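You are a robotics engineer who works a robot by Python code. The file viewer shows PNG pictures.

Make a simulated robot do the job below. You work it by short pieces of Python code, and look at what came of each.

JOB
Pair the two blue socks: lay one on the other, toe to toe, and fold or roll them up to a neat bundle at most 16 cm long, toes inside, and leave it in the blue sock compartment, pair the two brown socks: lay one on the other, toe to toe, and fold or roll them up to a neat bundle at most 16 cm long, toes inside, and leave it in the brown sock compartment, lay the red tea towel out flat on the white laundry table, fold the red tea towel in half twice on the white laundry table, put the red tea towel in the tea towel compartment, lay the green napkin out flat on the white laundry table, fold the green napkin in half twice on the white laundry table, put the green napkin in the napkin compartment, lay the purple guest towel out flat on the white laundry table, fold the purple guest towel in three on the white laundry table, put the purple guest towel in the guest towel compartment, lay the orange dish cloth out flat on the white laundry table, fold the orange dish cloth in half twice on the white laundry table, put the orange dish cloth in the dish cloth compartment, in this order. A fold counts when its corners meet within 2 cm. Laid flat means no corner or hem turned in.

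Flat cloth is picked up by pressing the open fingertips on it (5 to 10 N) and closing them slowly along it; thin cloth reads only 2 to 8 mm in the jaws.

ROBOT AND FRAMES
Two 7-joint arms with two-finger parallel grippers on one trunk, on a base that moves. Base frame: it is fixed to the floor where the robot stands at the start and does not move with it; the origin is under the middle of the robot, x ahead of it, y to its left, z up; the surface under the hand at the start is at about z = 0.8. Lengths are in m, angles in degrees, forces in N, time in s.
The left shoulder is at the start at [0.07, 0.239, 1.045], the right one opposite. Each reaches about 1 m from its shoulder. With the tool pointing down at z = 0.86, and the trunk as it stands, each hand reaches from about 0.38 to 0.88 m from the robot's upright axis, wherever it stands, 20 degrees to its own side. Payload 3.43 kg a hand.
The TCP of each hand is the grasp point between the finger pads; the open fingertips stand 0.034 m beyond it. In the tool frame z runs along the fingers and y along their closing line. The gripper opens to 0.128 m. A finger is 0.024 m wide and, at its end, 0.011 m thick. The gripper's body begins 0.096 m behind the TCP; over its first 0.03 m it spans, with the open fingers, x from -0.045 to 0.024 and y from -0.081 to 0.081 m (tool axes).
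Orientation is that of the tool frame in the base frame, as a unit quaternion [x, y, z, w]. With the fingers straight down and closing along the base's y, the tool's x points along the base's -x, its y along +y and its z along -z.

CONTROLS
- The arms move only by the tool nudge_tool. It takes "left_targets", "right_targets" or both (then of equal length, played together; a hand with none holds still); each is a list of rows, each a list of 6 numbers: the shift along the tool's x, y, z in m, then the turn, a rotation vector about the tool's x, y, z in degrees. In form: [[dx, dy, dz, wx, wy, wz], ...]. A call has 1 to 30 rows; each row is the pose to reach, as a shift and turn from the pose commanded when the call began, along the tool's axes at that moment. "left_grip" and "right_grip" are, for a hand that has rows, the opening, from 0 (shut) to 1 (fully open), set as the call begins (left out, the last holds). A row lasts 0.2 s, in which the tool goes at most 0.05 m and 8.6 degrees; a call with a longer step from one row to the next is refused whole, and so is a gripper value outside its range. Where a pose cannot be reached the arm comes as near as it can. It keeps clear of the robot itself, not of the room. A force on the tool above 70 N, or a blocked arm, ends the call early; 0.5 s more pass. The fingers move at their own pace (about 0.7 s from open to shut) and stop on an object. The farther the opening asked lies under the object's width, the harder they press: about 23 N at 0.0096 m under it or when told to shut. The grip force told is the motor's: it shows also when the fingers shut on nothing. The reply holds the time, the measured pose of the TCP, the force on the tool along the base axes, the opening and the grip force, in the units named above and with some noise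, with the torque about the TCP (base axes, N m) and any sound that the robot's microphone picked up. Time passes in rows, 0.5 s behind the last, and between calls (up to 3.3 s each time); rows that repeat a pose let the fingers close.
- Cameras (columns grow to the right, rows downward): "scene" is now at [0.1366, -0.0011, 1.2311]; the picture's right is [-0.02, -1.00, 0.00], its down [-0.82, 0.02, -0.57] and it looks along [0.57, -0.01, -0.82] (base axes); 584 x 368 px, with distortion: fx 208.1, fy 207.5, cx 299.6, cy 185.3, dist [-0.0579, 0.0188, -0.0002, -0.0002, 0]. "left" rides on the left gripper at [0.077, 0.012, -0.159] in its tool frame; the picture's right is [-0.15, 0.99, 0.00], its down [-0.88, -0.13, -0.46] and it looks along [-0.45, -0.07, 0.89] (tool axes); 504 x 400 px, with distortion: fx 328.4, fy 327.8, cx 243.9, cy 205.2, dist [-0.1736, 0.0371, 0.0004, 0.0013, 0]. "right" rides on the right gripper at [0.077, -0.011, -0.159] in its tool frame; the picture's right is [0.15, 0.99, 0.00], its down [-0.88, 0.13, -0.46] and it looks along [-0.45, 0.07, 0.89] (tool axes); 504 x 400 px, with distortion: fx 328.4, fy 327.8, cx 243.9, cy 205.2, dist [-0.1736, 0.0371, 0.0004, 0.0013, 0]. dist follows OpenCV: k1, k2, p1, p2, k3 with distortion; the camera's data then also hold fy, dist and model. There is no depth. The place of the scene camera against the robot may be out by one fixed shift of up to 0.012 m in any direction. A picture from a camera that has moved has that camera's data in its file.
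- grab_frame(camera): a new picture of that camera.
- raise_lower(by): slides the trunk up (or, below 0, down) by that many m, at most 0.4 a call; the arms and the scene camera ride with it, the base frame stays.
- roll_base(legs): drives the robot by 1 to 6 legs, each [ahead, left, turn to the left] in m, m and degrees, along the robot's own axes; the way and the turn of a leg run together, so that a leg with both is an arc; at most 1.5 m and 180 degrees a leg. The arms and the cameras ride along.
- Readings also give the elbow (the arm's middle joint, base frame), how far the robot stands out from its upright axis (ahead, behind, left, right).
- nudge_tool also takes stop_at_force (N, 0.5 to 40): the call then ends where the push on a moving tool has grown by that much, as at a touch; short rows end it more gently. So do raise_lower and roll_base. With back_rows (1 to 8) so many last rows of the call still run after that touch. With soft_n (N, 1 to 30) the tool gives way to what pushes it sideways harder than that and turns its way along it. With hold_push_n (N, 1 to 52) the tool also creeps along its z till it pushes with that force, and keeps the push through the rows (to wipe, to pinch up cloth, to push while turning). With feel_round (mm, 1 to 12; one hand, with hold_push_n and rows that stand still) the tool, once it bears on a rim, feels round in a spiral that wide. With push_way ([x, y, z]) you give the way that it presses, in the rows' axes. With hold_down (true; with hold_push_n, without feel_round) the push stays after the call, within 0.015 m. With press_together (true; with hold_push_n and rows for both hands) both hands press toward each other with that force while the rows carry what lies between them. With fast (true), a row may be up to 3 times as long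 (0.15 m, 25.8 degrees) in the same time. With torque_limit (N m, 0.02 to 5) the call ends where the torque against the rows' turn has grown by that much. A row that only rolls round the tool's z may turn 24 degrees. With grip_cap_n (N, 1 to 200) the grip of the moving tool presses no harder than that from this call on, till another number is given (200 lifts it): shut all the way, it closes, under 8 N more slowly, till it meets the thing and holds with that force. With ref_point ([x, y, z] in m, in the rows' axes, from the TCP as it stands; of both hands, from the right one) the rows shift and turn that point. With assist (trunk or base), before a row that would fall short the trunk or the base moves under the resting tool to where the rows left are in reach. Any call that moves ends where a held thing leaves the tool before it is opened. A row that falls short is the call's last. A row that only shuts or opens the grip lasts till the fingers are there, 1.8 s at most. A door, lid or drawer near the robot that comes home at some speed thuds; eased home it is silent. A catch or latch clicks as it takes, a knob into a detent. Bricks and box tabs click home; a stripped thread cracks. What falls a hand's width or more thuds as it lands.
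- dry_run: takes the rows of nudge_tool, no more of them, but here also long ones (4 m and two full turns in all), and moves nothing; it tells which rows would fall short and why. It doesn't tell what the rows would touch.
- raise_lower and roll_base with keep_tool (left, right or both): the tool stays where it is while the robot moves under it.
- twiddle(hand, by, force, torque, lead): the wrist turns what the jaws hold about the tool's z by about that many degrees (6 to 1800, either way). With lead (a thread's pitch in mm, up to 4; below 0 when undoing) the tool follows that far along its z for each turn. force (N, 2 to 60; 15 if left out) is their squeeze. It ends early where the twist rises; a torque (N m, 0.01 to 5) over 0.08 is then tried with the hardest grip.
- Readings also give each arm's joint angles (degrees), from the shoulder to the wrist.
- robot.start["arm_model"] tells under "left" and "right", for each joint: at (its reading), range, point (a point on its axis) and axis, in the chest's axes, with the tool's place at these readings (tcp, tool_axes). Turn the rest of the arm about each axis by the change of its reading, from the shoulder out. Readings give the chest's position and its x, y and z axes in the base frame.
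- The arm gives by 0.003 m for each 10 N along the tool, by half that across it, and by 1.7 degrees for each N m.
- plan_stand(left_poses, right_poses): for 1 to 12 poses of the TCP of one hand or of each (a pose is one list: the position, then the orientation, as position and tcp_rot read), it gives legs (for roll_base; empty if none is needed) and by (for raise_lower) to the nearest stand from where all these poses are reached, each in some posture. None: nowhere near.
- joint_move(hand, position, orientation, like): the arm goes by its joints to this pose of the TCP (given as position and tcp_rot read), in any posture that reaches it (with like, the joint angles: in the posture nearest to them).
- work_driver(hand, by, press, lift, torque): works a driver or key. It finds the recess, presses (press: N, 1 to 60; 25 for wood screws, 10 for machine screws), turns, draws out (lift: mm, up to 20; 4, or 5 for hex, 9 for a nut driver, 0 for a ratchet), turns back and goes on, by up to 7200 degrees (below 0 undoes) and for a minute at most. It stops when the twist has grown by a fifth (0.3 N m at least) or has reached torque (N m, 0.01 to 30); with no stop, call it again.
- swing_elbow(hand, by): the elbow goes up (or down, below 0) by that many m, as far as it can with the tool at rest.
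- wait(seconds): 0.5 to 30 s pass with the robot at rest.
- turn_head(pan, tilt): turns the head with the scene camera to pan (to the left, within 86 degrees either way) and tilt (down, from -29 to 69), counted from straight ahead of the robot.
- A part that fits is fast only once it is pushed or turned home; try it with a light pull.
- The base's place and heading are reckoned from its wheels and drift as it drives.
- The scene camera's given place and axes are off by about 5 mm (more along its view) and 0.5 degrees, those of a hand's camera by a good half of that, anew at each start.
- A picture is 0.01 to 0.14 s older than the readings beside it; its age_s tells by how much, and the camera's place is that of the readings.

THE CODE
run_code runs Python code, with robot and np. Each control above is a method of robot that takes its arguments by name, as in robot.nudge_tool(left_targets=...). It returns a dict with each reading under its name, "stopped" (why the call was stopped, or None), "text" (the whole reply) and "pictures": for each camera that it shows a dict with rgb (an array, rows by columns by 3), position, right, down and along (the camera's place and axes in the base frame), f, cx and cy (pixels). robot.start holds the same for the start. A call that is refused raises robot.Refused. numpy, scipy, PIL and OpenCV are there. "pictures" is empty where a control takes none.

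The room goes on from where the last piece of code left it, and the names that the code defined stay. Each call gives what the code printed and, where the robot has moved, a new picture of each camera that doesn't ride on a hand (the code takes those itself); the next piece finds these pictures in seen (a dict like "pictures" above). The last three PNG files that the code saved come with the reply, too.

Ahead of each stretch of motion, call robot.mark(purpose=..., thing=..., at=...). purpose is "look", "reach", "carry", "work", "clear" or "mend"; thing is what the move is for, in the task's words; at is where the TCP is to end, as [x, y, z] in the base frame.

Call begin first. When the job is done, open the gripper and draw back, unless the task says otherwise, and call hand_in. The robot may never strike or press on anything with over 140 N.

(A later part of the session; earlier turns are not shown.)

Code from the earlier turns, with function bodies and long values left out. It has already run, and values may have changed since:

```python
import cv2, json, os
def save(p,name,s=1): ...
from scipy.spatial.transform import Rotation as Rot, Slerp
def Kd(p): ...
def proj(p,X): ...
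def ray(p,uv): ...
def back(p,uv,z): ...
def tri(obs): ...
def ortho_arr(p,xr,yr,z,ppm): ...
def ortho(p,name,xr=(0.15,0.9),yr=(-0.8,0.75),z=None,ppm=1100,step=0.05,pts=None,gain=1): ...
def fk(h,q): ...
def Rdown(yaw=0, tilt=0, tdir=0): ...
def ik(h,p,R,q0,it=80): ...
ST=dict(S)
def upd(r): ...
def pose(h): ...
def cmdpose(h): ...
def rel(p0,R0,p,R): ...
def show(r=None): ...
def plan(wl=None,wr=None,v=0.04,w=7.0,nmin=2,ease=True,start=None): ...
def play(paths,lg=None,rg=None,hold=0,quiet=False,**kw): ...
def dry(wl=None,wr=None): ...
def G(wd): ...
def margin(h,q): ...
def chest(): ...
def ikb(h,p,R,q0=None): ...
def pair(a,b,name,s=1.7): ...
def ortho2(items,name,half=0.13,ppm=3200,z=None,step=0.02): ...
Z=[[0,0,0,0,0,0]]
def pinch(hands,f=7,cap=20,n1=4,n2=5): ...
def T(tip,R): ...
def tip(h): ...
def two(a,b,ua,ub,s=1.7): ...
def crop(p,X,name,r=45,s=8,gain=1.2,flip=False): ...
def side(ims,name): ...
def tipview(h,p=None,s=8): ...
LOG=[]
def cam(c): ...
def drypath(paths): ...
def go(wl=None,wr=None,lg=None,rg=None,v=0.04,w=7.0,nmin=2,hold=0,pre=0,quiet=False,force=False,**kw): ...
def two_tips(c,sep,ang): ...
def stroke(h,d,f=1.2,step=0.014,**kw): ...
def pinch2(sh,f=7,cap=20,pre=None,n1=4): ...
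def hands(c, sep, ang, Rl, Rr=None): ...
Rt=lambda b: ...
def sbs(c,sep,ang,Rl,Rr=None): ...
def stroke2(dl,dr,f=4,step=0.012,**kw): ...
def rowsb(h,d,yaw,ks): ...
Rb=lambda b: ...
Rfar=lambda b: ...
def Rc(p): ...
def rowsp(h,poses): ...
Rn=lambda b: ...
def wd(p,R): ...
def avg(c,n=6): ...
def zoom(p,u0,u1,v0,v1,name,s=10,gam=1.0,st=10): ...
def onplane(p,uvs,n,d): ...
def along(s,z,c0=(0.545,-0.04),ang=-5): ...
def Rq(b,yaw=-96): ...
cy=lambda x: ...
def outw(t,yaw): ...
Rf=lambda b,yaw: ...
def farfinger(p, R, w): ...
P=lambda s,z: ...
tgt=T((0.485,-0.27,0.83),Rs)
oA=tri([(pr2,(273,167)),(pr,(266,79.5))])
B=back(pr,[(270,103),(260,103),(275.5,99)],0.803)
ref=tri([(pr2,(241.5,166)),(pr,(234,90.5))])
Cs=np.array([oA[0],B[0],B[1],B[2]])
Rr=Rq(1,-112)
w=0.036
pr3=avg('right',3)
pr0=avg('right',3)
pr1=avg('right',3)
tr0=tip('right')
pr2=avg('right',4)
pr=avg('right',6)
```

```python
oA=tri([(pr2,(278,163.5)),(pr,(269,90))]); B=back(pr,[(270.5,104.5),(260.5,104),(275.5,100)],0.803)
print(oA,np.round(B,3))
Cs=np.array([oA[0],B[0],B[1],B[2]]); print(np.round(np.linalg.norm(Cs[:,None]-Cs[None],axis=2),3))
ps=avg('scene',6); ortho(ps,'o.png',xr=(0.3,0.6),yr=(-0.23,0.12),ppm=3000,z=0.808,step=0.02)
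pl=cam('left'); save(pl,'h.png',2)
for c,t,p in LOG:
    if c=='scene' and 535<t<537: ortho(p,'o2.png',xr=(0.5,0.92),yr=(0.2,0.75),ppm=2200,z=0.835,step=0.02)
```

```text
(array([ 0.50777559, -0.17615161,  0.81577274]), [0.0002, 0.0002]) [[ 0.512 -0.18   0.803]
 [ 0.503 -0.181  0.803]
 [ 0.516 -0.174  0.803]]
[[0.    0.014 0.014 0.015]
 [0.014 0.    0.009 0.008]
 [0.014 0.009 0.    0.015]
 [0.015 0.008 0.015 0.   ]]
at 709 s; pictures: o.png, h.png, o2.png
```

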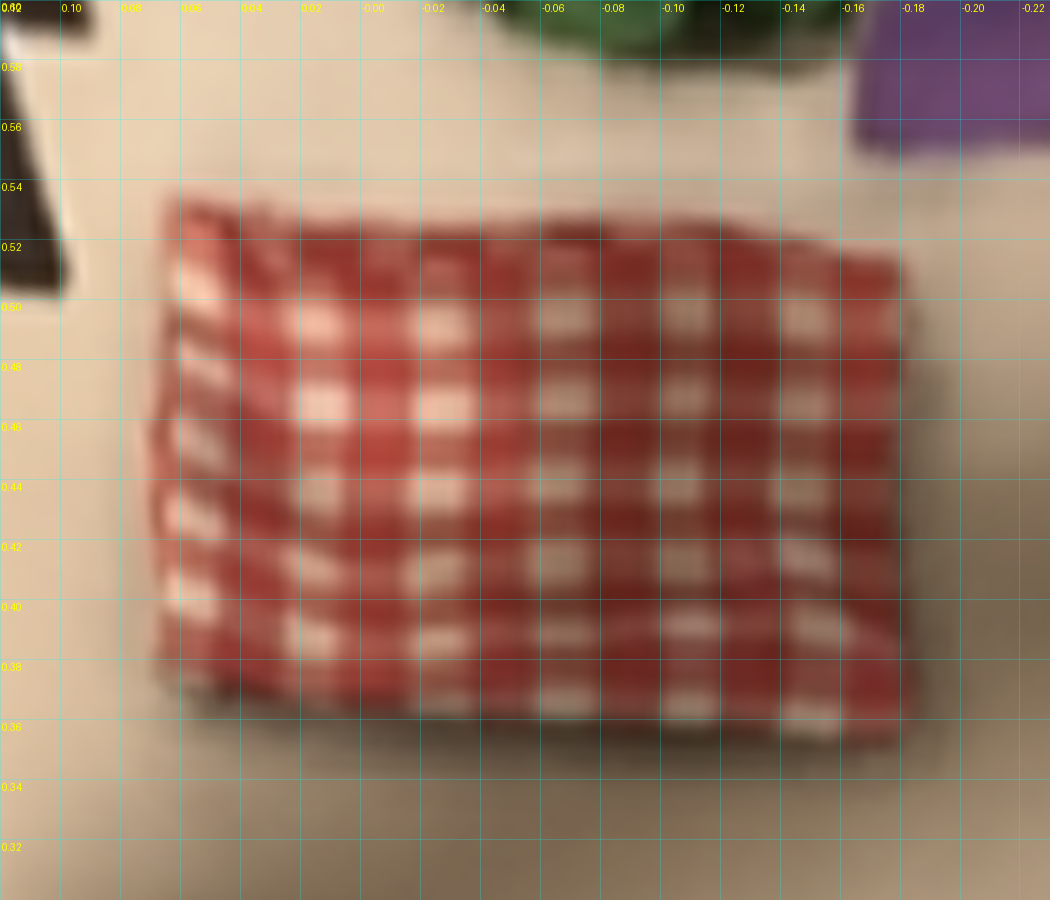

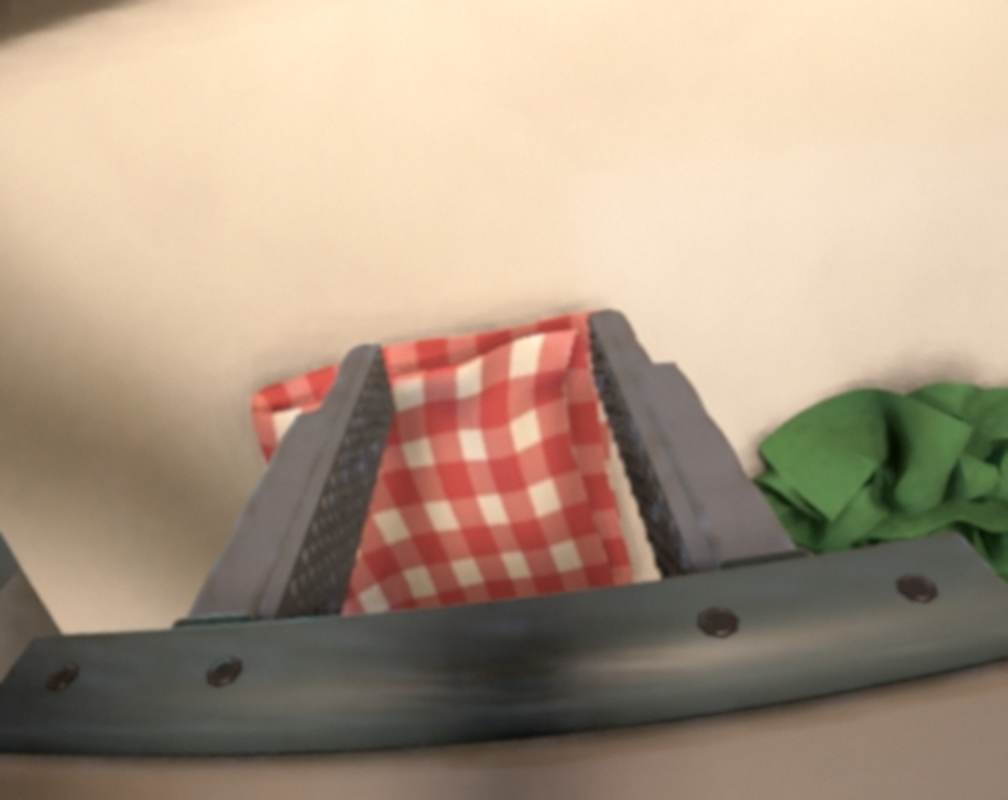

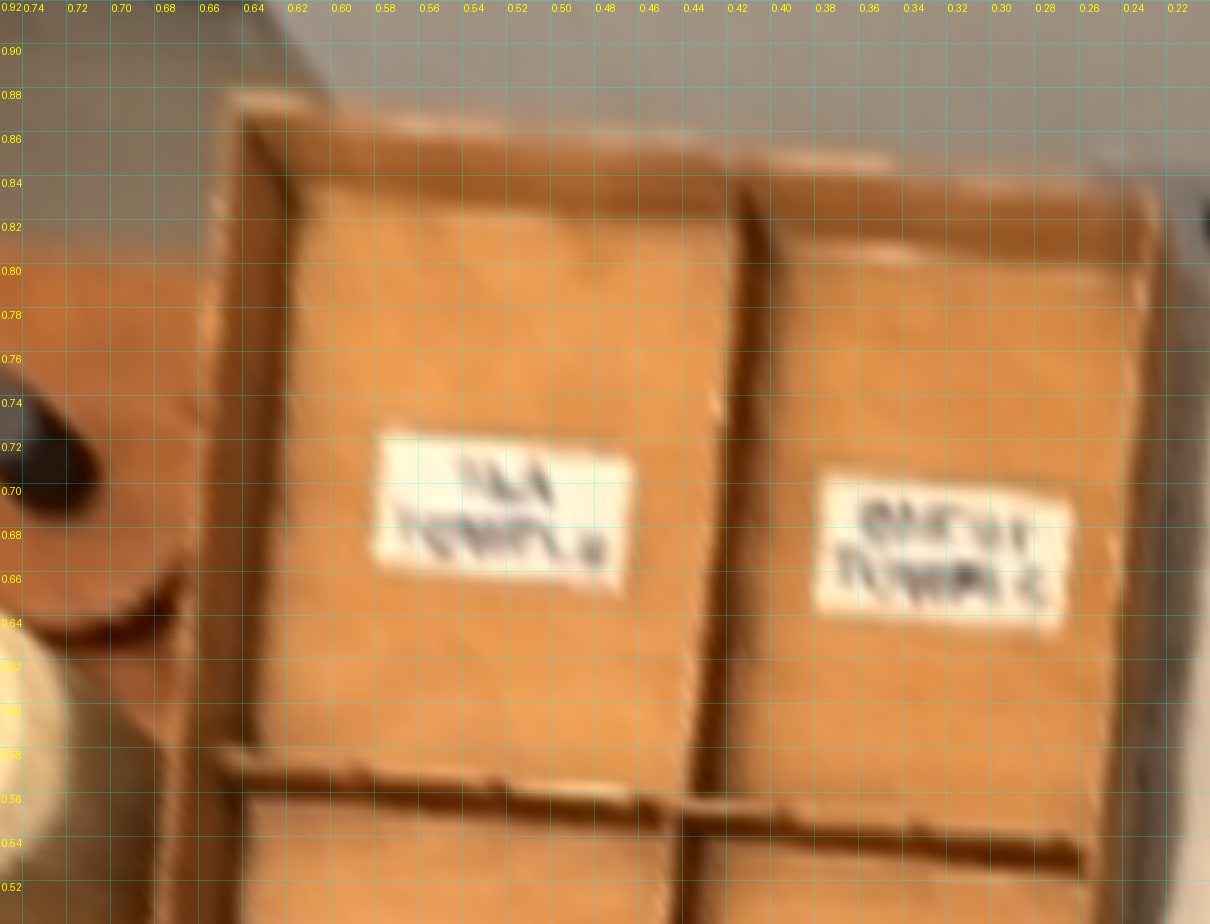

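```python
pA=[p for c,t,p in LOG if c=='scene' and 535<t<537][0]
side([zoom(pA,130,330,235,340,None,s=5,gam=0.8),zoom(ps,130,330,255,360,None,s=5,gam=0.8)],'c.png')
def ikat(h,p,R,base,cz,q0=None):
    A=Rot.from_euler('z',base[2],degrees=True).as_matrix(); c=np.array([base[0]+0.004,base[1],cz])
    q,e=ik(h,A.T@(np.array(p)-c),A.T@R,ST[h+'_joint angles'] if q0 is None else q0); return np.round(q).astype(int).tolist(),round(e,4),round(margin(h,q),1)
qL0=[65,20,-89,85,70,-82,-115]; qR0=[78,24,-110,92,-100,66,80]
for base,cz in (((-0.03,0.42,0),1.2),((-0.03,0.45,0),1.15),((0.0,0.36,0),1.2),((-0.02,0.42,0),1.25)):
    print(base,cz)
    for y,z,tl in((0.44,0.96,0),(0.53,0.90,25),(0.59,0.83,35)):
        R=Rdown(-185,tl,-95); l,r_=hands((0.70+0.09*(y-0.5),y,z),0.17,-5,R)
        print('  ',ikat('left',*l,base,cz,qL0),ikat('right',*r_,base,cz,qR0))
```

```text
(-0.03, 0.42, 0) 1.2
   ([91, -13, -82, 10, 82, -92, -162], np.float64(0.0052), 7.9) ([98, 9, -98, 80, -81, 85, 75], np.float64(0.0), 30.3)
   ([82, 9, -71, 26, 96, -86, -170], np.float64(0.0001), 1.8) ([84, -23, -90, 35, -106, 109, 61], np.float64(0.0052), 0.0)
   ([70, 18, -56, 36, 90, -83, -172], np.float64(0.0318), 0.0) ([75, -23, -85, 39, -121, 111, 67], np.float64(0.0856), 0.0)
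(-0.03, 0.45, 0) 1.15
   ([96, -18, -81, 2, 83, -95, -165], np.float64(0.0171), 0.0) ([102, 13, -97, 82, -78, 88, 73], np.float64(0.0), 27.3)
   ([85, 7, -71, 27, 96, -88, -166], np.float64(0.0004), 5.9) ([96, -19, -107, 44, -82, 104, 65], np.float64(0.0005), 4.4)
   ([75, 15, -55, 32, 90, -87, -172], np.float64(0.0176), 0.0) ([79, -23, -86, 39, -117, 114, 65], np.float64(0.0601), 0.0)
(0.0, 0.36, 0) 1.2
   ([89, 7, -81, 47, 83, -96, -146], np.float64(0.0005), 19.3) ([97, 3, -97, 79, -81, 85, 81], np.float64(0.0), 26.0)
   ([79, 22, -72, 46, 97, -86, -163], np.float64(0.0002), 8.5) ([82, -23, -84, 43, -110, 111, 71], np.float64(0.0347), 0.0)
   ([67, 26, -53, 43, 90, -86, -172], np.float64(0.026), 0.0) ([74, -23, -85, 45, -118, 111, 75], np.float64(0.1209), 0.0)
(-0.02, 0.42, 0) 1.25
   ([87, -8, -82, 21, 81, -90, -156], np.float64(0.0002), 14.9) ([94, 10, -100, 82, -85, 82, 77], np.float64(0.0001), 32.6)
   ([78, 11, -72, 31, 95, -82, -169], np.float64(0.0002), 2.8) ([79, -23, -90, 35, -110, 107, 63], np.float64(0.0037), 0.0)
   ([66, 19, -57, 38, 90, -79, -172], np.float64(0.0365), 0.0) ([70, -23, -85, 39, -125, 108, 67], np.float64(0.087), 0.0)
at 709 s; pictures: c.png
```

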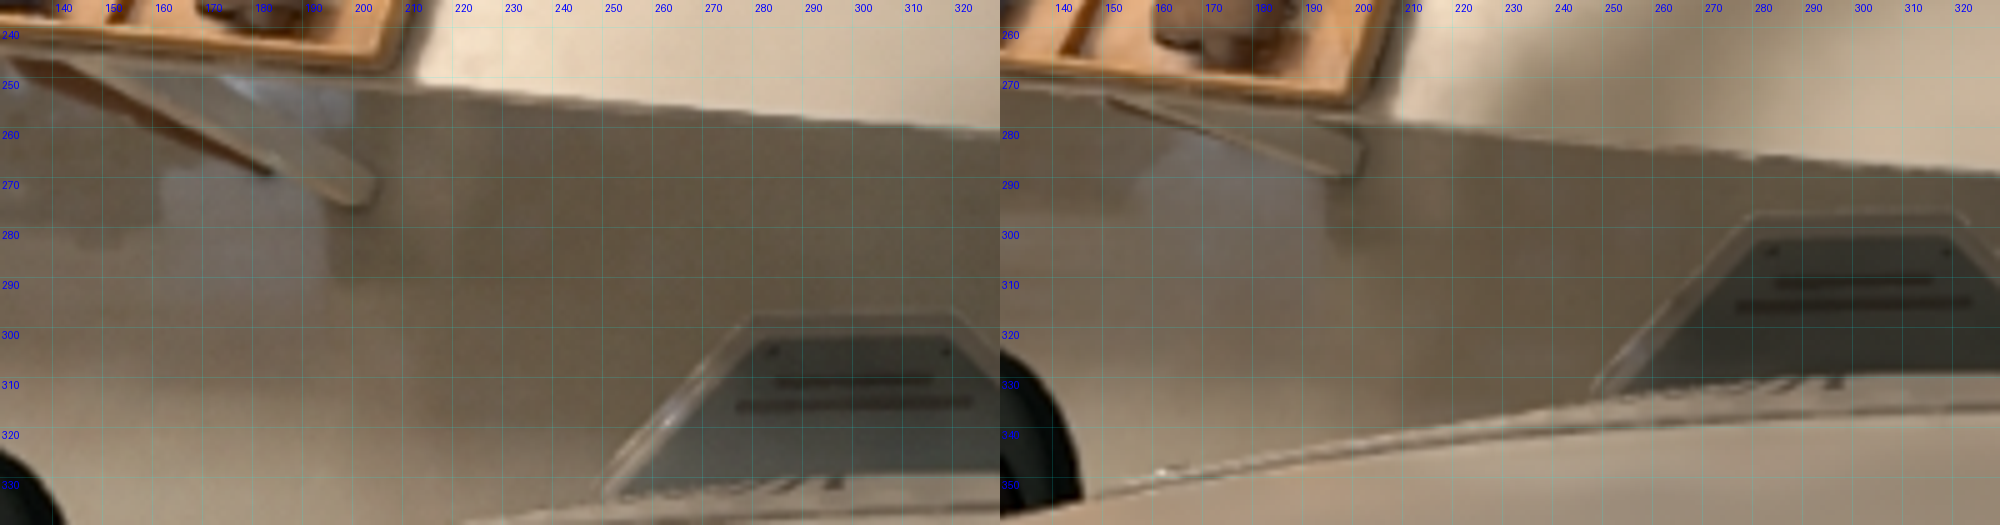

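```python
print('foot',np.round(back(pA,[(201,276),(205,271),(184,269)],0.0),3).tolist(),np.round(back(ps,[(199,290),(202,286)],0.0),3).tolist())
print('leg top-ish',np.round(back(pA,[(145,246)],0.6),3))
for z in(0.1,0.2,0.3): print('base outline z',z,np.round(back(ps,[(279,297),(321,297),(247,333)],z)[:,:2]-np.array(ST['robot x, y, heading'][:2]),3).tolist())
def ikq(h,p,R,base,cz,q0):
    A=Rot.from_euler('z',base[2],degrees=True).as_matrix(); c=np.array([base[0]+0.004,base[1],cz])
    q,e=ik(h,A.T@(np.array(p)-c),A.T@R,q0,it=40); return q,e,margin(h,q)
res=[]
for bx in(-0.06,-0.03):
  for by in(0.5,0.56,0.62):
    for hd in(-15,-8,0):
      for cz in(1.15,1.25):
        ql=qL0;qr=qR0;out=[]
        for y,z,tl in((0.445,0.955,0),(0.53,0.89,12),(0.585,0.83,18)):
            R=Rdown(-185,tl,-95); l,r_=hands((0.692+0.09*(y-0.5),y,z),0.165,-5,R)
            ql,el,ml=ikq('left',*l,(bx,by,hd),cz,ql); qr,er,mr=ikq('right',*r_,(bx,by,hd),cz,qr); out+=[el,er]
        res.append((round(max(out),4),bx,by,hd,cz,np.round(out,3).tolist()))
for x in sorted(res)[:10]: print(x)
```

```text
foot [[0.259, 0.648, 0.0], [0.293, 0.627, 0.0], [0.308, 0.783, 0.0]] [[0.261, 0.642, 0.0], [0.287, 0.627, 0.0]]
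leg top-ish [[0.276 0.675 0.6  ]]
base outline z 0.1 [[0.29, 0.136], [0.284, -0.125], [0.104, 0.314]]
base outline z 0.2 [[0.279, 0.126], [0.273, -0.117], [0.106, 0.292]]
base outline z 0.3 [[0.268, 0.117], [0.263, -0.108], [0.108, 0.27]]
(np.float64(0.0124), -0.03, 0.5, -8, 1.15, [0.0, 0.0, 0.0, 0.0, 0.0, 0.012])
(np.float64(0.0155), -0.03, 0.56, -15, 1.15, [0.0, 0.0, 0.0, 0.0, 0.0, 0.016])
(np.float64(0.0197), -0.03, 0.5, 0, 1.25, [0.02, 0.0, 0.001, 0.0, 0.005, 0.0])
(np.float64(0.0205), -0.03, 0.5, -8, 1.25, [0.0, 0.0, 0.0, 0.0, 0.0, 0.021])
(np.float64(0.0229), -0.03, 0.56, -15, 1.25, [0.0, 0.0, 0.0, 0.0, 0.0, 0.023])
(np.float64(0.03), -0.03, 0.62, -15, 1.25, [0.009, 0.0, 0.024, 0.0, 0.03, 0.0])
(np.float64(0.0304), -0.03, 0.56, -8, 1.25, [0.011, 0.0, 0.016, 0.0, 0.03, 0.0])
(np.float64(0.032), -0.06, 0.62, -15, 1.25, [0.032, 0.0, 0.002, 0.0, 0.013, 0.009])
(np.float64(0.0321), -0.03, 0.56, -8, 1.15, [0.014, 0.0, 0.02, 0.0, 0.032, 0.0])
(np.float64(0.0341), -0.06, 0.56, -8, 1.25, [0.034, 0.0, 0.006, 0.0, 0.006, 0.004])
at 709 s; pictures: none, as the robot has not moved
```

```python
OCT=np.array([[0.29,0.13],[0.11,0.305],[-0.11,0.305],[-0.29,0.13],[-0.29,-0.13],[-0.11,-0.305],[0.11,-0.305],[0.29,-0.13]])
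FEET=np.array([[0.258,0.625],[0.258,0.66],[0.3,0.622],[0.36,0.617],[0.5,0.60],[0.15,-0.45],[0.15,-0.49],[0.25,-0.46]])
def clear(base):
    c,s=np.cos(np.radians(base[2])),np.sin(np.radians(base[2])); P=OCT@np.array([[c,s],[-s,c]])+np.array(base[:2])
    return min(-cv2.pointPolygonTest(P.astype(np.float32)*1000,(float(f[0]*1000),float(f[1]*1000)),True)/1000 for f in FEET)
res=[]
for bx in(-0.01,0.02,0.05,0.08):
  for by in(0.34,0.38,0.42,0.46):
    for hd in(-8,0,8):
      cl_=clear((bx,by,hd))
      if cl_<0.02: continue
      for cz in(1.15,1.25):
        ql=qL0;qr=qR0;out=[];ms=[]
        for y,z,tl in((0.445,0.955,0),(0.53,0.89,8),(0.585,0.83,12)):
            R=Rdown(-185,tl,-95); l,r_=hands((0.692+0.09*(y-0.5),y,z),0.165,-5,R)
            ql,el,ml=ikq('left',*l,(bx,by,hd),cz,ql); qr,er,mr=ikq('right',*r_,(bx,by,hd),cz,qr); out+=[el,er]; ms+=[ml,mr]
        res.append((round(max(out),3),-round(min(ms)),bx,by,hd,cz,round(cl_,3),np.round(out,3).tolist(),np.round(qr).tolist()))
for x in sorted(res)[:10]: print(x)
```

```text
(np.float64(0.0), -11, 0.05, 0.38, 8, 1.15, 0.025, [0.0, 0.0, 0.0, 0.0, 0.0, 0.0], [92.0, -12.0, -104.0, 64.0, -82.0, 90.0, 87.0])
(np.float64(0.0), -10, 0.02, 0.38, 8, 1.15, 0.043, [0.0, 0.0, 0.0, 0.0, 0.0, 0.0], [92.0, -13.0, -105.0, 56.0, -82.0, 90.0, 81.0])
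(np.float64(0.0), -10, 0.05, 0.38, 8, 1.25, 0.025, [0.0, 0.0, 0.0, 0.0, 0.0, 0.0], [83.0, -13.0, -108.0, 58.0, -88.0, 85.0, 85.0])
(np.float64(0.0), -6, 0.08, 0.34, 8, 1.15, 0.04, [0.0, 0.0, 0.0, 0.0, 0.0, 0.0], [92.0, -17.0, -104.0, 60.0, -81.0, 91.0, 89.0])
(np.float64(0.0), -5, 0.02, 0.38, 8, 1.25, 0.043, [0.0, 0.0, 0.0, 0.0, 0.0, 0.0], [82.0, -15.0, -108.0, 50.0, -88.0, 85.0, 79.0])
(np.float64(0.0), -5, 0.05, 0.34, 8, 1.15, 0.057, [0.0, 0.0, 0.0, 0.0, 0.0, 0.0], [91.0, -18.0, -104.0, 53.0, -82.0, 91.0, 83.0])
(np.float64(0.0), -4, 0.08, 0.34, 8, 1.25, 0.04, [0.0, 0.0, 0.0, 0.0, 0.0, 0.0], [82.0, -19.0, -107.0, 54.0, -88.0, 86.0, 87.0])
(np.float64(0.0), -3, 0.05, 0.34, 8, 1.25, 0.057, [0.0, 0.0, 0.0, 0.0, 0.0, 0.0], [81.0, -20.0, -107.0, 46.0, -88.0, 86.0, 81.0])
(np.float64(0.0), -2, -0.01, 0.42, 0, 1.15, 0.038, [0.0, 0.0, 0.0, 0.0, 0.0, 0.0], [91.0, -21.0, -105.0, 44.0, -82.0, 91.0, 69.0])
(np.float64(0.0), -2, 0.02, 0.34, 8, 1.15, 0.075, [0.0, 0.0, 0.0, 0.0, 0.0, 0.0], [90.0, -21.0, -105.0, 43.0, -82.0, 92.0, 76.0])
at 709 s; pictures: none, as the robot has not moved
```

```python
Rl=Rf(3,-95); Rr=Rf(3,-95)
cl=(0.401,0.027); cr=(0.387,-0.141)
L=[T((0.43,0.05,0.885),Rl),T((*cl,0.85),Rl),T((*cl,0.832),Rl)]; Rg=[T((0.42,-0.19,0.875),Rdown(-95,22,85)),T((*cr,0.85),Rr),T((*cr,0.832),Rr)]
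robot.mark(purpose='reach',thing='red tea towel',at=[0.385,-0.141,0.838])
r=go(L,Rg,lg=G(0.08),rg=G(0.08),v=0.035,w=8,quiet=True)
pl=cam('left'); pr=cam('right'); ortho2([(pl,(0.40,0.02)),(pr,(0.39,-0.13))],'o.png',half=0.08,ppm=5000,z=0.808,step=0.01)
```

```text
at 712 s; pictures: scene, o.png
```

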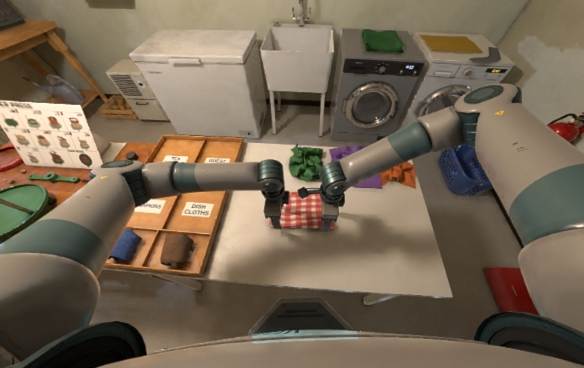

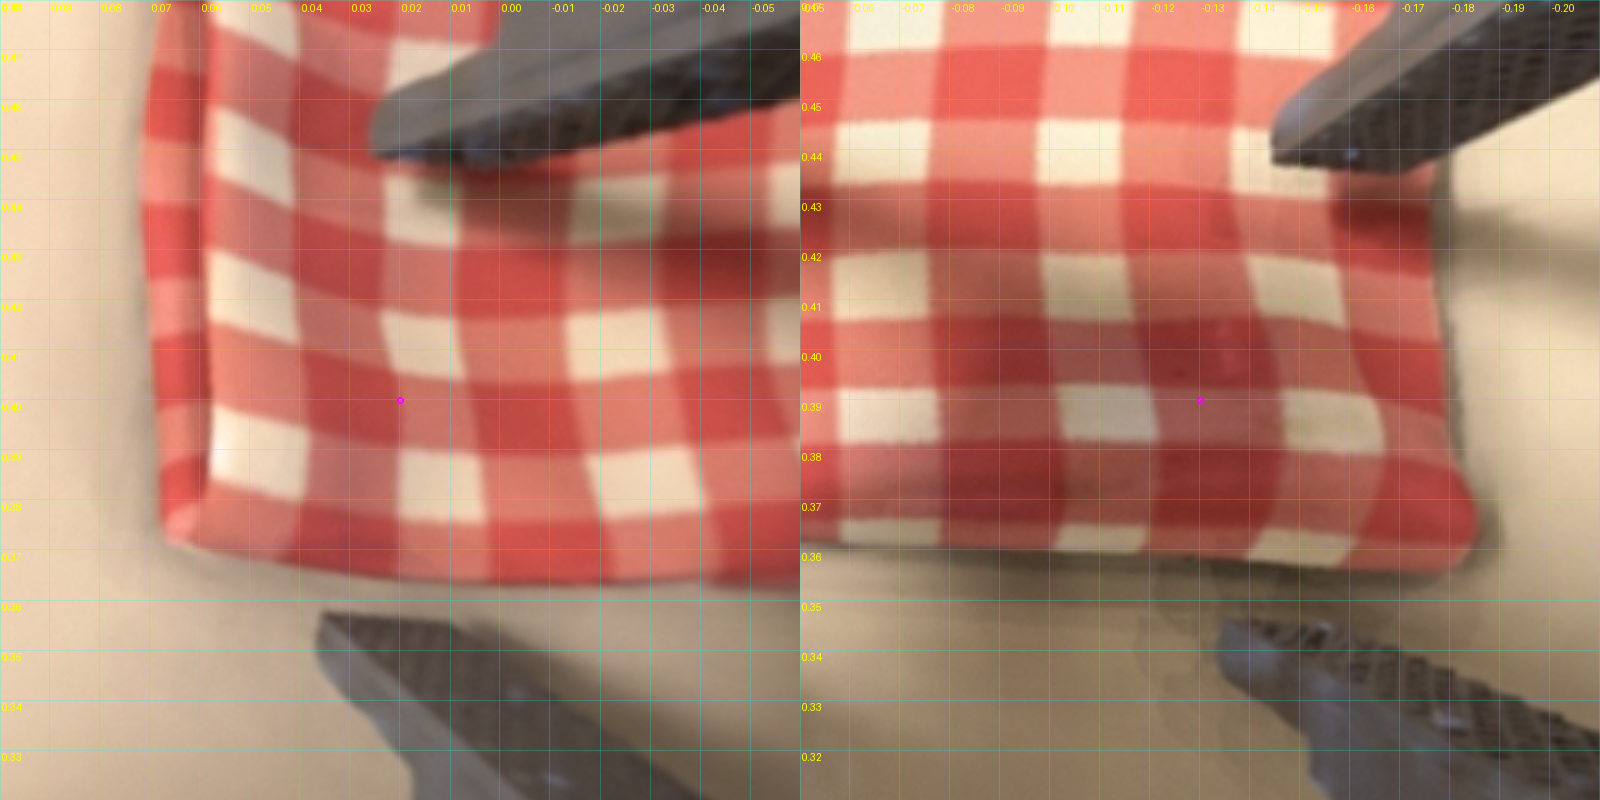

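```python
cl=(0.399,0.027); cr=(0.389,-0.141)
r=go([T((*cl,0.806),Rl)],[T((*cr,0.806),Rr)],v=0.015,quiet=True)
r=pinch(['left','right'],f=7,cap=22,n1=3,n2=6)
pl=cam('left'); pr=cam('right'); pair(pl,pr,'h.png'); zoom(pr,230,400,60,230,'c.png',s=6,gam=0.75)
```

```text
pressed [('left', [0.3963, 0.0297, 0.8367], [0.9, 1.0, 7.8]), ('right', [0.3869, -0.1423, 0.8379], [-0.1, -1.0, 7.3])]
t 716.6 stopped: None | chest [-0.0863, -0.0494, 1.3573] base [-0.0885, -0.0507, -0.4]
  left [0.3959, 0.0276, 0.8371] q [0.739, 0.674, 0.017, 0.023] F [-1.5, -0.9, 7.9] w 0.0083 gf 14.3 J [57.6, 27.1, -94.0, 106.4, 53.3, -80.1, -11.4]
  right [0.3872, -0.142, 0.8395] q [0.736, 0.676, 0.019, 0.02] F [0.8, 0.7, 8.3] w 0.013 gf 19.1 J [80.5, 20.7, -125.9, 108.7, -118.4, 57.9, 15.0]
  >> left joints allow a turn about the tool's z of: [190.0, -250.0] / right joints allow a turn about the tool's z of: [210.0, -200.0]
at 717 s; pictures: scene, h.png, c.png
```

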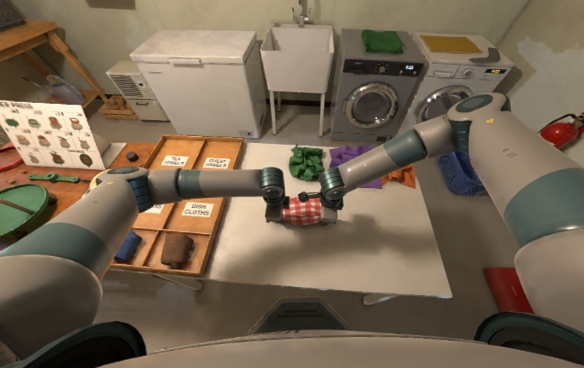

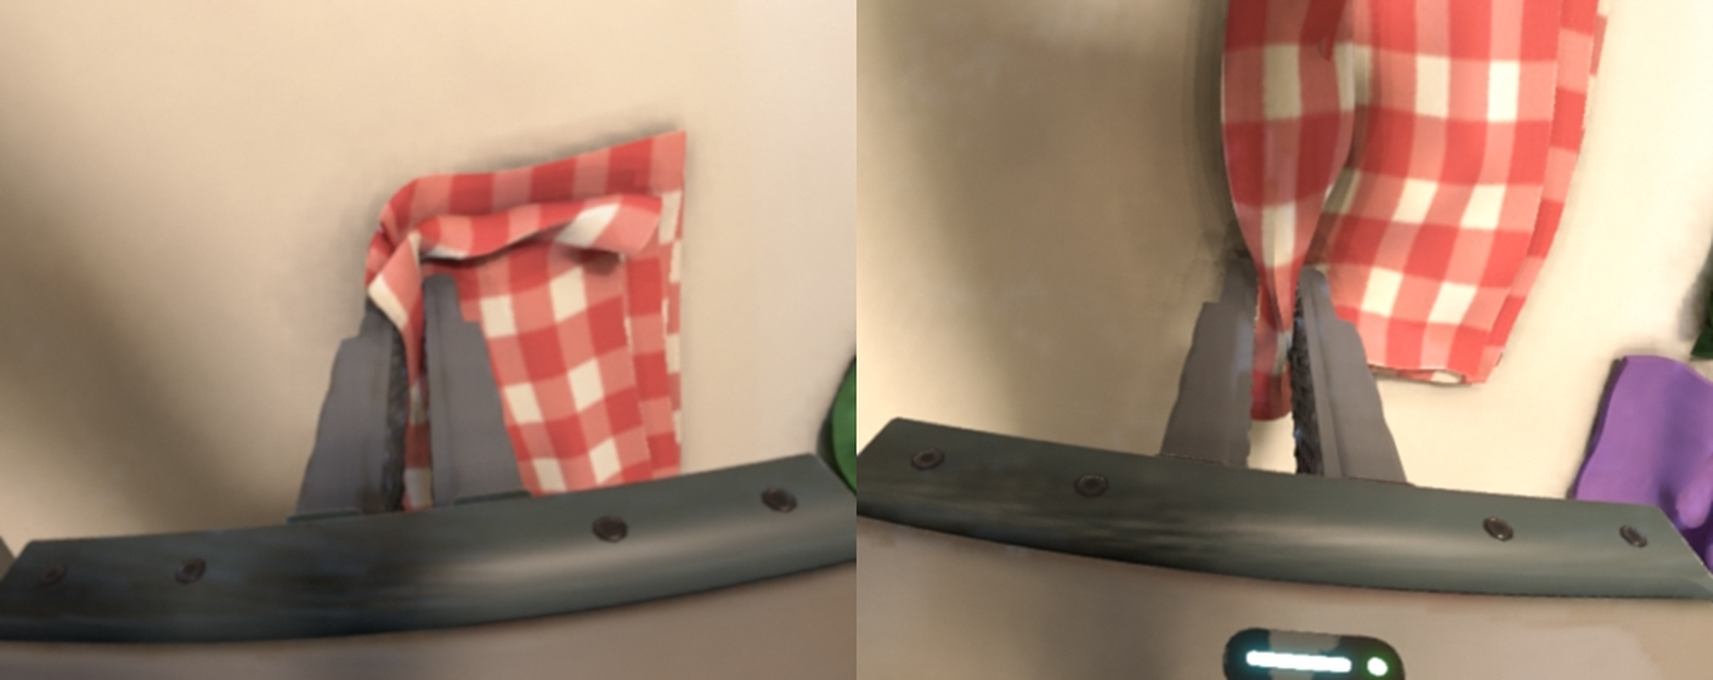

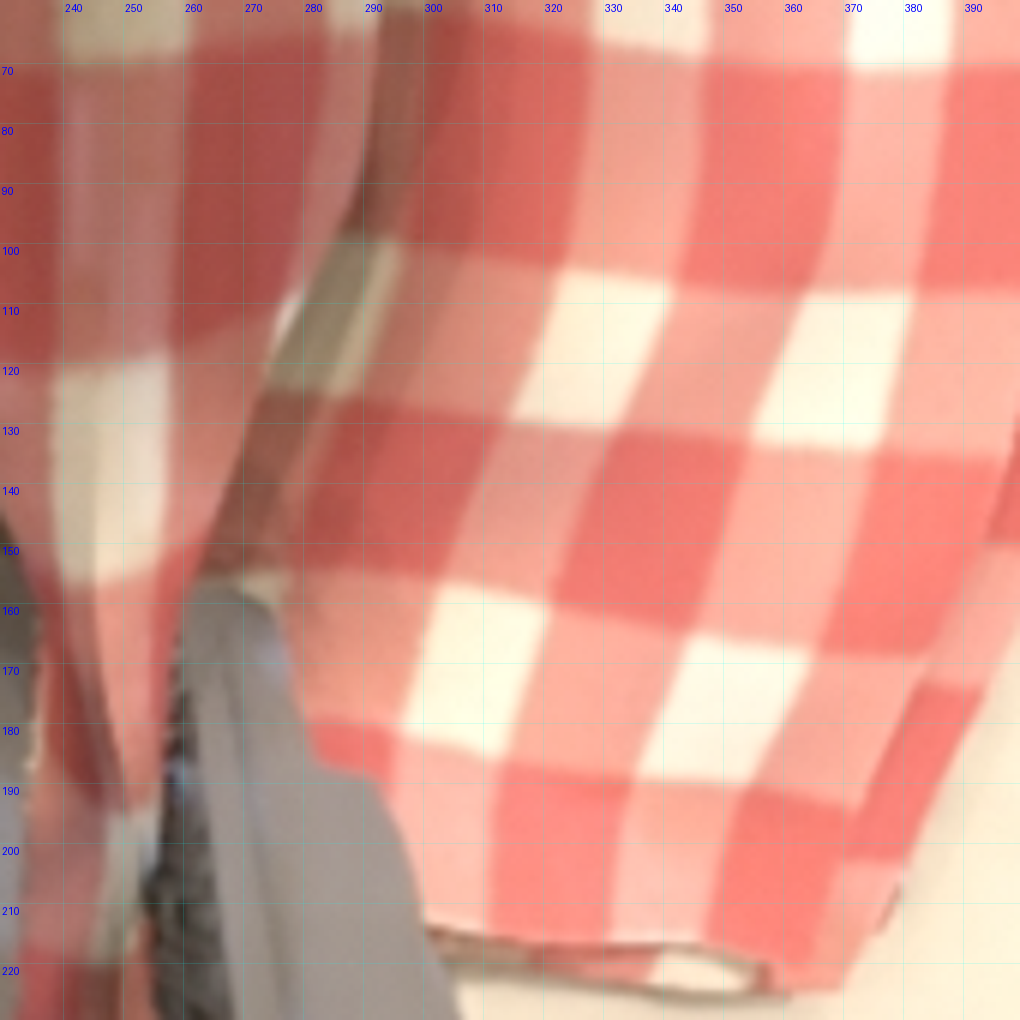

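```python
tl0=tip('left'); tr0=tip('right'); c0=(tl0+tr0)/2; sep=np.linalg.norm((tl0-tr0)[:2]); ang0=np.degrees(np.arctan2(-(tl0-tr0)[0],(tl0-tr0)[1])); print(c0,sep,ang0)
robot.mark(purpose='carry',thing='red tea towel',at=[0.615,0.585,0.847])
Rv=Rdown(-95)
W=[sbs(c0+[0.008,0,0.03],sep,ang0,Rv),sbs(c0+[0.04,0,0.10],sep,ang0,Rv),sbs(c0+[0.07,0,0.18],sep,ang0,Rv)]
r=go([w[0] for w in W],[w[1] for w in W],v=0.025)
ps=cam('scene'); pl=cam('left'); pr=cam('right'); pair(pl,pr,'h.png'); zoom(ps,245,355,160,225,'e.png',s=12,gam=0.8)
```

```text
[ 0.39343872 -0.05745192  0.80435367] 0.16957655586996828 -2.9525725660360123
t 718.9 stopped: None | chest [-0.0842, -0.0491, 1.3561] base [-0.0885, -0.0507, -0.4]
  left [0.4685, 0.0259, 1.0189] q [0.735, 0.678, 0.001, -0.002] F [0.4, 0.6, -0.7] w 0.0072 gf 11.7 J [73.3, 26.3, -83.0, 105.7, 75.3, -93.6, -16.5]
  right [0.4591, -0.1426, 1.0174] q [0.738, 0.674, -0.003, 0.0] F [0.4, -0.4, 1.0] w 0.0093 gf 22.8 J [98.0, 24.2, -116.9, 108.0, -90.2, 65.5, -2.9]
  >> left joints allow a turn about the tool's z of: [150.0, -190.0] / right joints allow a turn about the tool's z of: [170.0, -160.0]
at 720 s; pictures: scene, h.png, e.png
```

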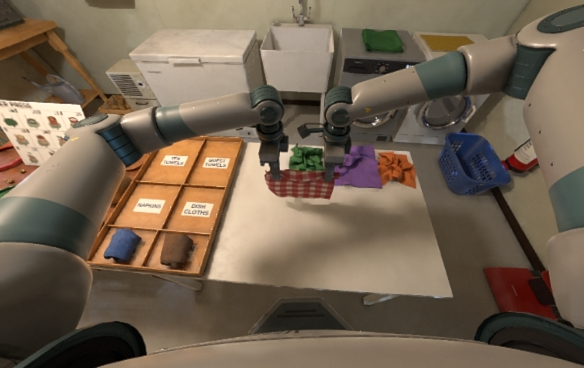

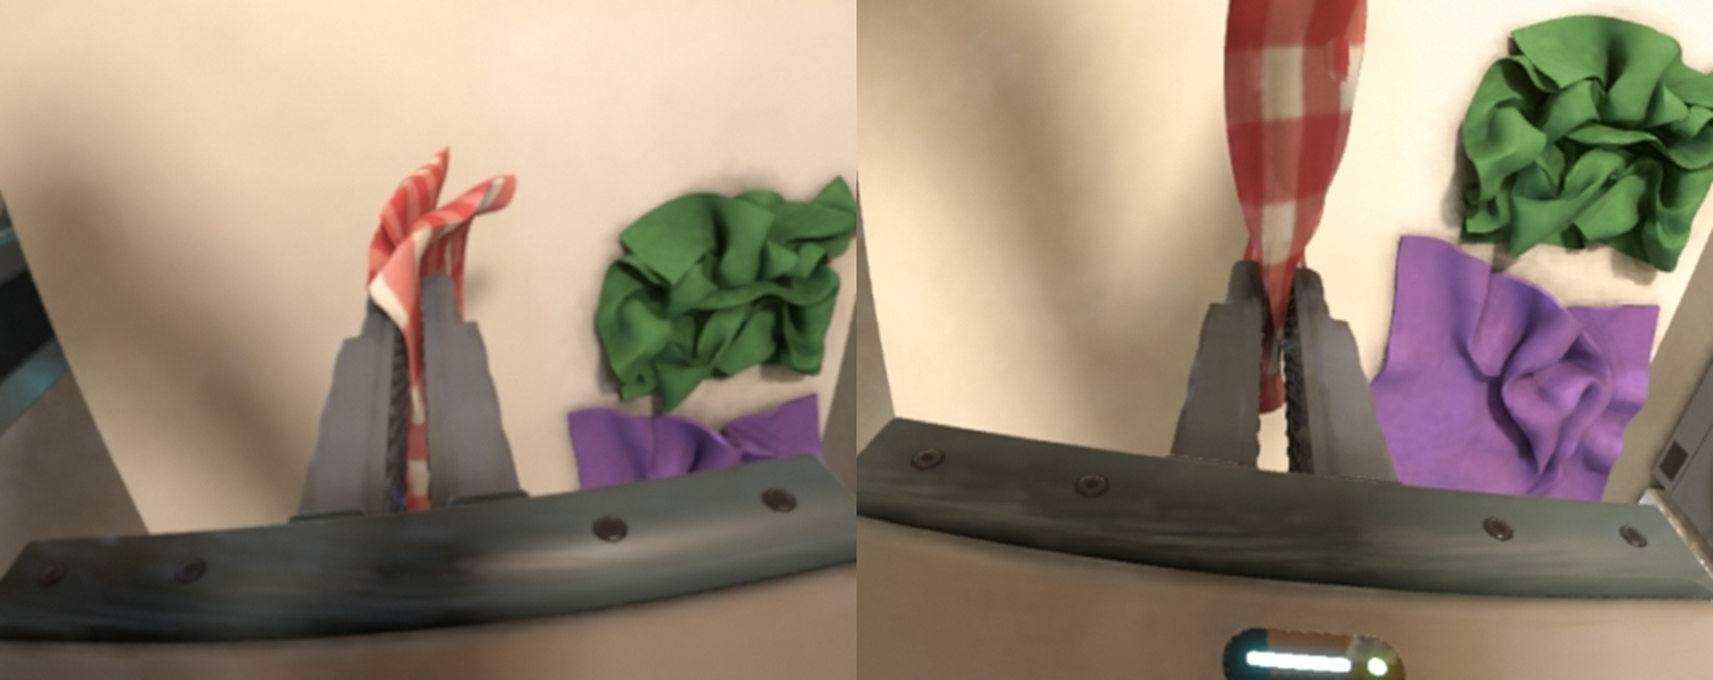

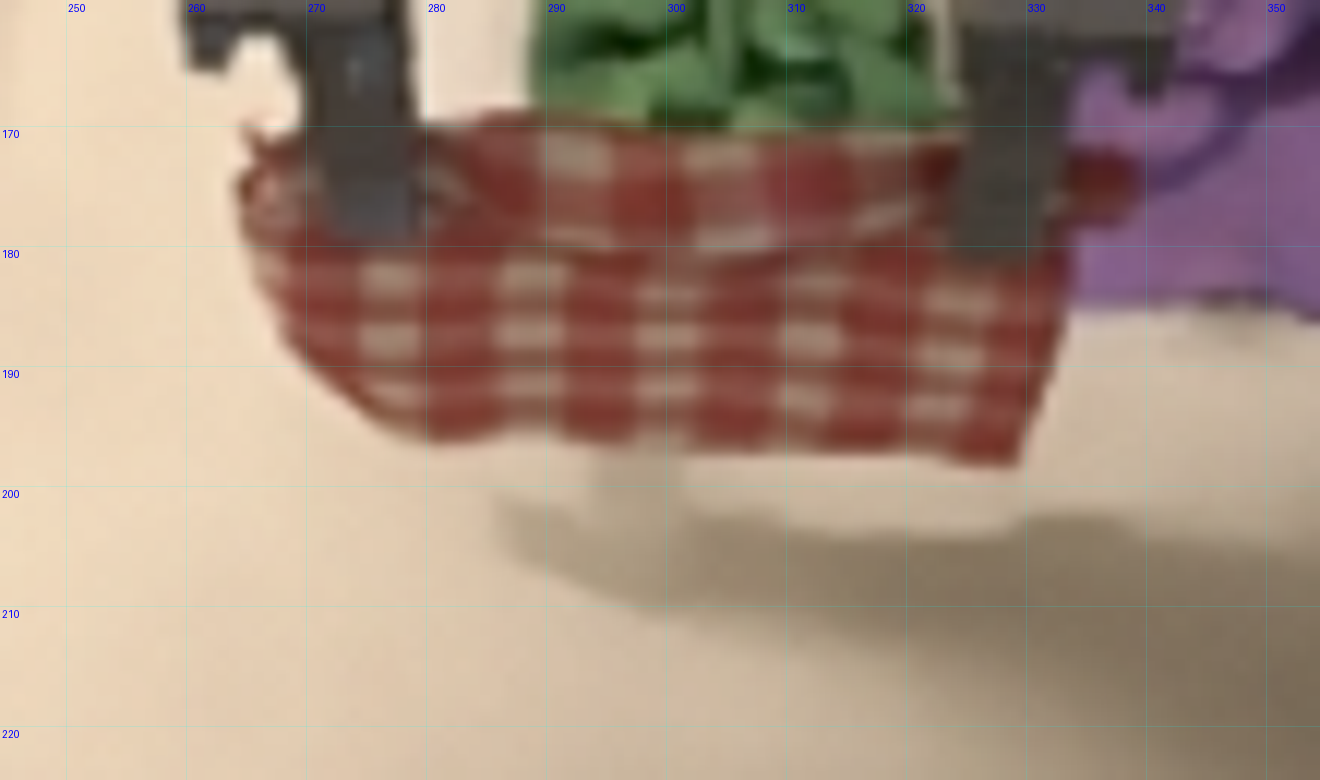

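```python
def leg_to(x,y,hd):
    b=ST['robot x, y, heading']; dth=hd-b[2]; th=np.radians(b[2]+dth/2); d=np.array([x-b[0],y-b[1]])
    v=np.array([[np.cos(th),np.sin(th)],[-np.sin(th),np.cos(th)]])@d
    if abs(dth)>0.5: a=np.radians(dth)/2; v=v*a/np.sin(a)
    return [float(v[0]),float(v[1]),float(dth)]
r=upd(robot.roll_base(legs=[leg_to(0.025,0.38,8)])); show(r)
r=upd(robot.raise_lower(by=-0.15,keep_tool='both')); show(r)
ps=avg('scene',4); save(ps,'s.png',2.4); ortho(ps,'o.png',xr=(0.5,0.92),yr=(0.2,0.75),ppm=2200,z=0.808,step=0.02)
```

```text
t 722.9 stopped: None | chest [0.029, 0.3868, 1.3559] base [0.0219, 0.3871, 8.5]
  left [0.5639, 0.5461, 1.0186] q [0.683, 0.73, 0.0, -0.001] F [0.7, 0.4, 1.1] w 0.0071 gf 11.6 J [73.3, 26.3, -83.0, 105.7, 75.3, -93.6, -16.5]
  right [0.5807, 0.3782, 1.0181] q [0.686, 0.728, -0.002, -0.001] F [0.0, 0.7, 0.2] w 0.0093 gf 22.9 J [98.0, 24.2, -116.9, 108.0, -90.2, 65.4, -2.8]
t 725.9 stopped: None | chest [0.0285, 0.3899, 1.2062] base [0.0219, 0.3873, 8.5]
  left [0.5641, 0.5484, 1.0194] q [0.683, 0.73, 0.0, -0.001] F [0.1, -0.8, 0.4] w 0.0071 gf 12.1 J [85.2, 25.6, -75.3, 107.0, 89.3, -103.5, -13.7]
  right [0.5803, 0.38, 1.0181] q [0.686, 0.728, -0.002, 0.0] F [0.7, 0.7, -0.7] w 0.0093 gf 23.6 J [110.8, 26.6, -109.5, 109.4, -75.4, 75.1, -7.3]
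at 726 s; pictures: scene, s.png, o.png
```

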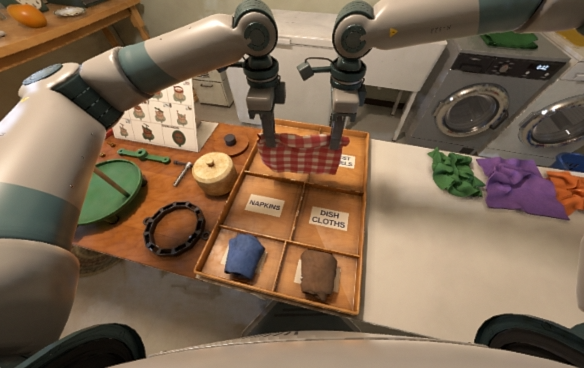

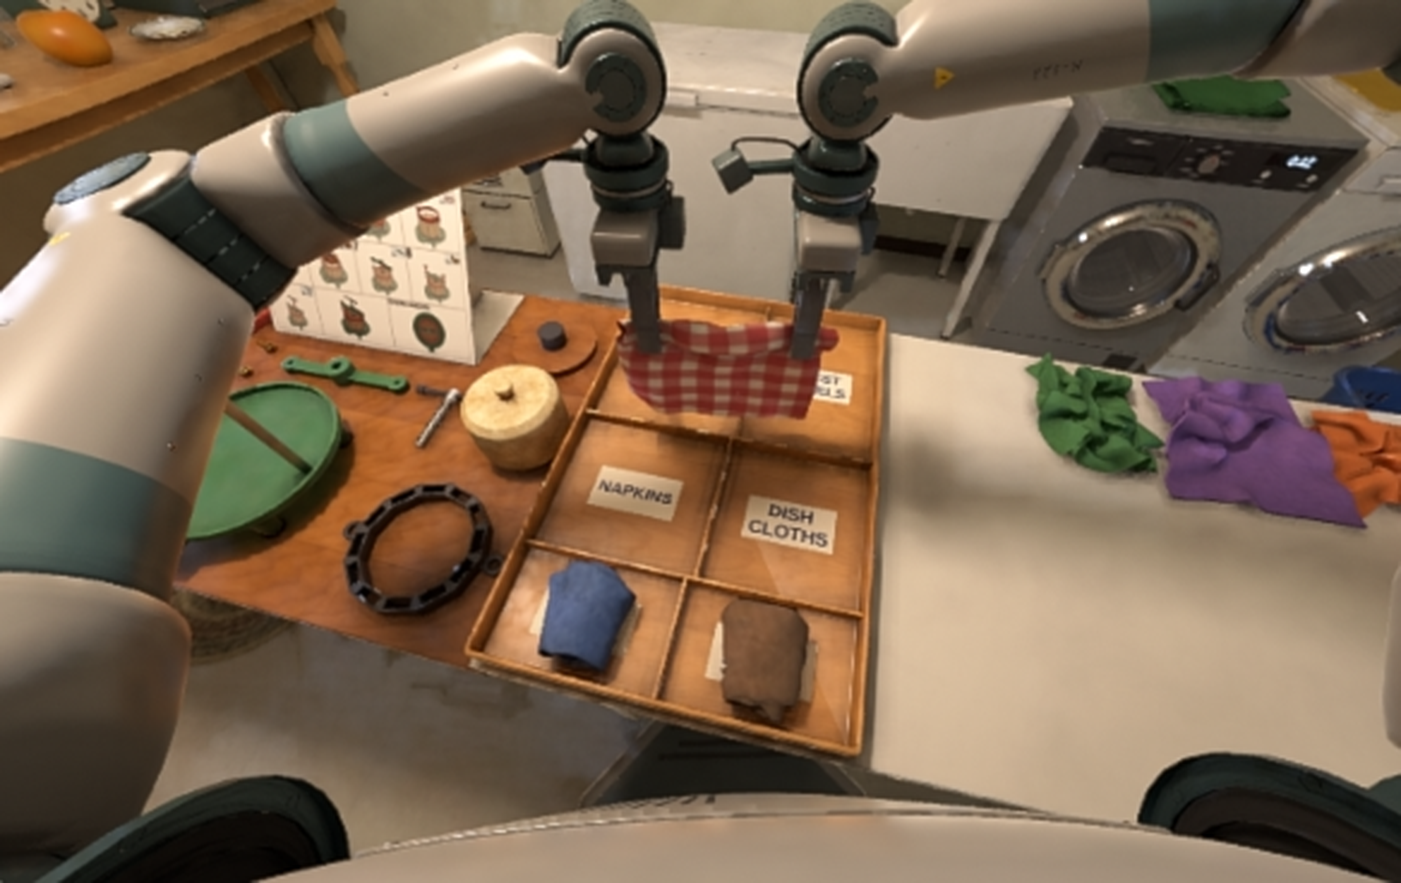

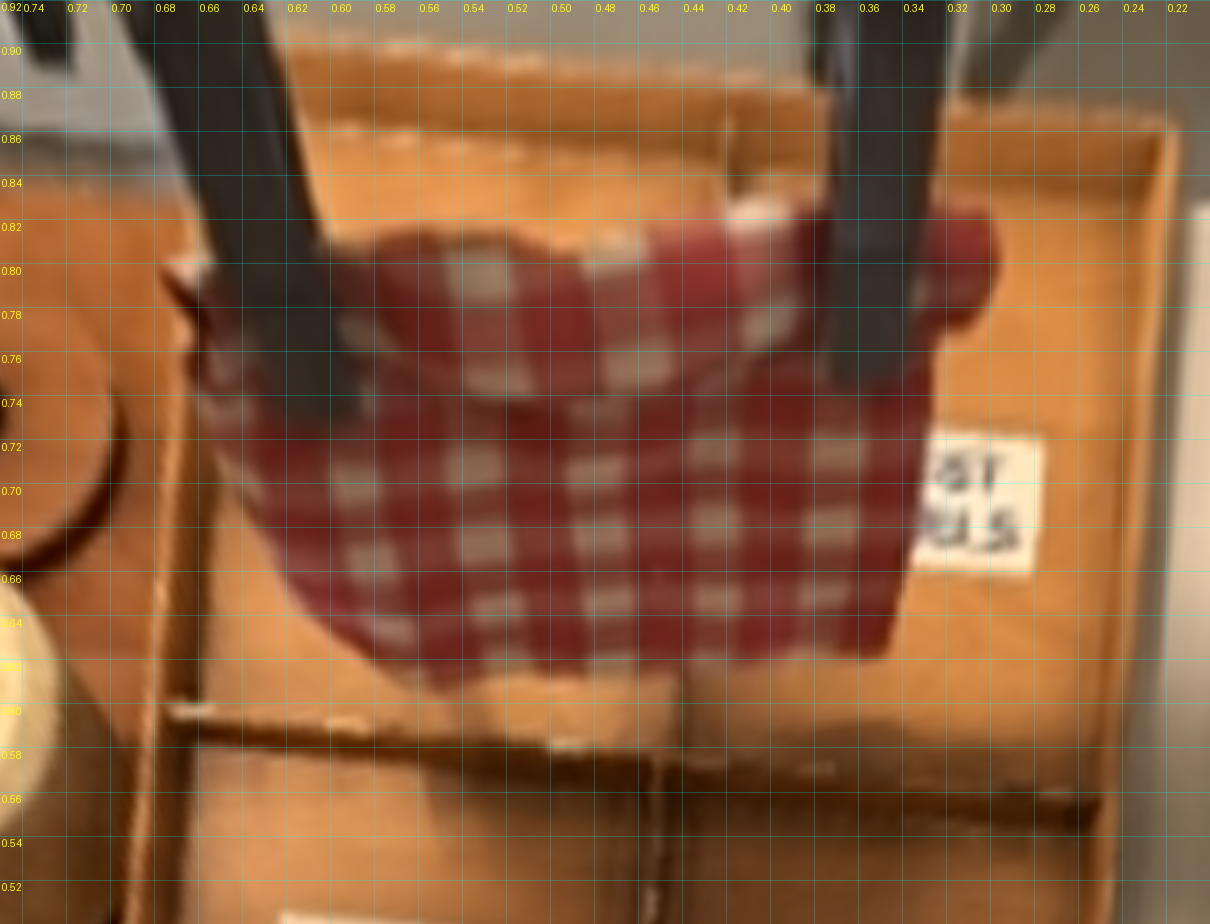

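```python
def HP(c,a,tl=0): return hands(c,0.1685,a,Rdown(a-182,tl,a-90))
cx=lambda y: 0.72+0.098*(y-0.541)
W=[HP((0.60,0.475,0.985),70),HP((0.645,0.485,0.98),45),HP((0.69,0.495,0.97),20),HP((cx(0.5),0.5,0.945),-5.5)]
W2=[HP((cx(0.503),0.503,0.902),-5.5),HP((cx(0.54),0.54,0.872),-5.5),HP((cx(0.575),0.575,0.835),-5.5),HP((cx(0.588),0.588,0.816),-5.5)]
pa=plan([w[0] for w in W+W2],[w[1] for w in W+W2],v=0.03); print(drypath(pa))
r=go([w[0] for w in W],[w[1] for w in W],v=0.035,w=7)
ps=cam('scene'); pl=cam('left'); pr=cam('right'); pair(pl,pr,'h.png'); ortho2([(pl,(0.79,0.53)),(pr,(0.66,0.53))],'o.png',half=0.14,ppm=3000,z=0.808,step=0.02)
```

```text
DRY(21 rows): left hand would fall short: row 14, 15 (row 14: the arm would meet the other arm; short by 0.006 m and 3.0 degrees; another posture of the arm reaches the last pose; with assist the robot looks for a place from which the rows are in reach)
right hand would fall short: row 15 (row 15: the arm would meet the other arm; short by 0.008 m and 3.0 degrees; the last pose is in reach with the trunk moved by 0.15 m; with assist the robot looks for a place from which the rows are in reach)
False
DRY(16 rows): left hand would fall short: row 15, 16 (row 15: the arm would meet the other arm; short by 0.005 m and 2.0 degrees; another posture of the arm reaches the last pose; with assist the robot looks for a place from which the rows are in reach)
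right hand would fall short: row 16 (row 16: the arm would meet the other arm; short by 0.006 m and 3.0 degrees; the last pose is in reach with the trunk moved by 0.15 m; with assist the robot looks for a place from which the rows are in reach)
Traceback (most recent call last):
  File "code226", line 7, in <module>
    r=go([w[0] for w in W],[w[1] for w in W],v=0.035,w=7)
  File "code81", line 11, in go
    if not drypath(pa) and not force: raise RuntimeError('path falls short; nothing moved')
                                      ^^^^^^^^^^^^^^^^^^^^^^^^^^^^^^^^^^^^^^^^^^^^^^^^^^^^^
RuntimeError: path falls short; nothing moved
at 726 s; pictures: scene
```

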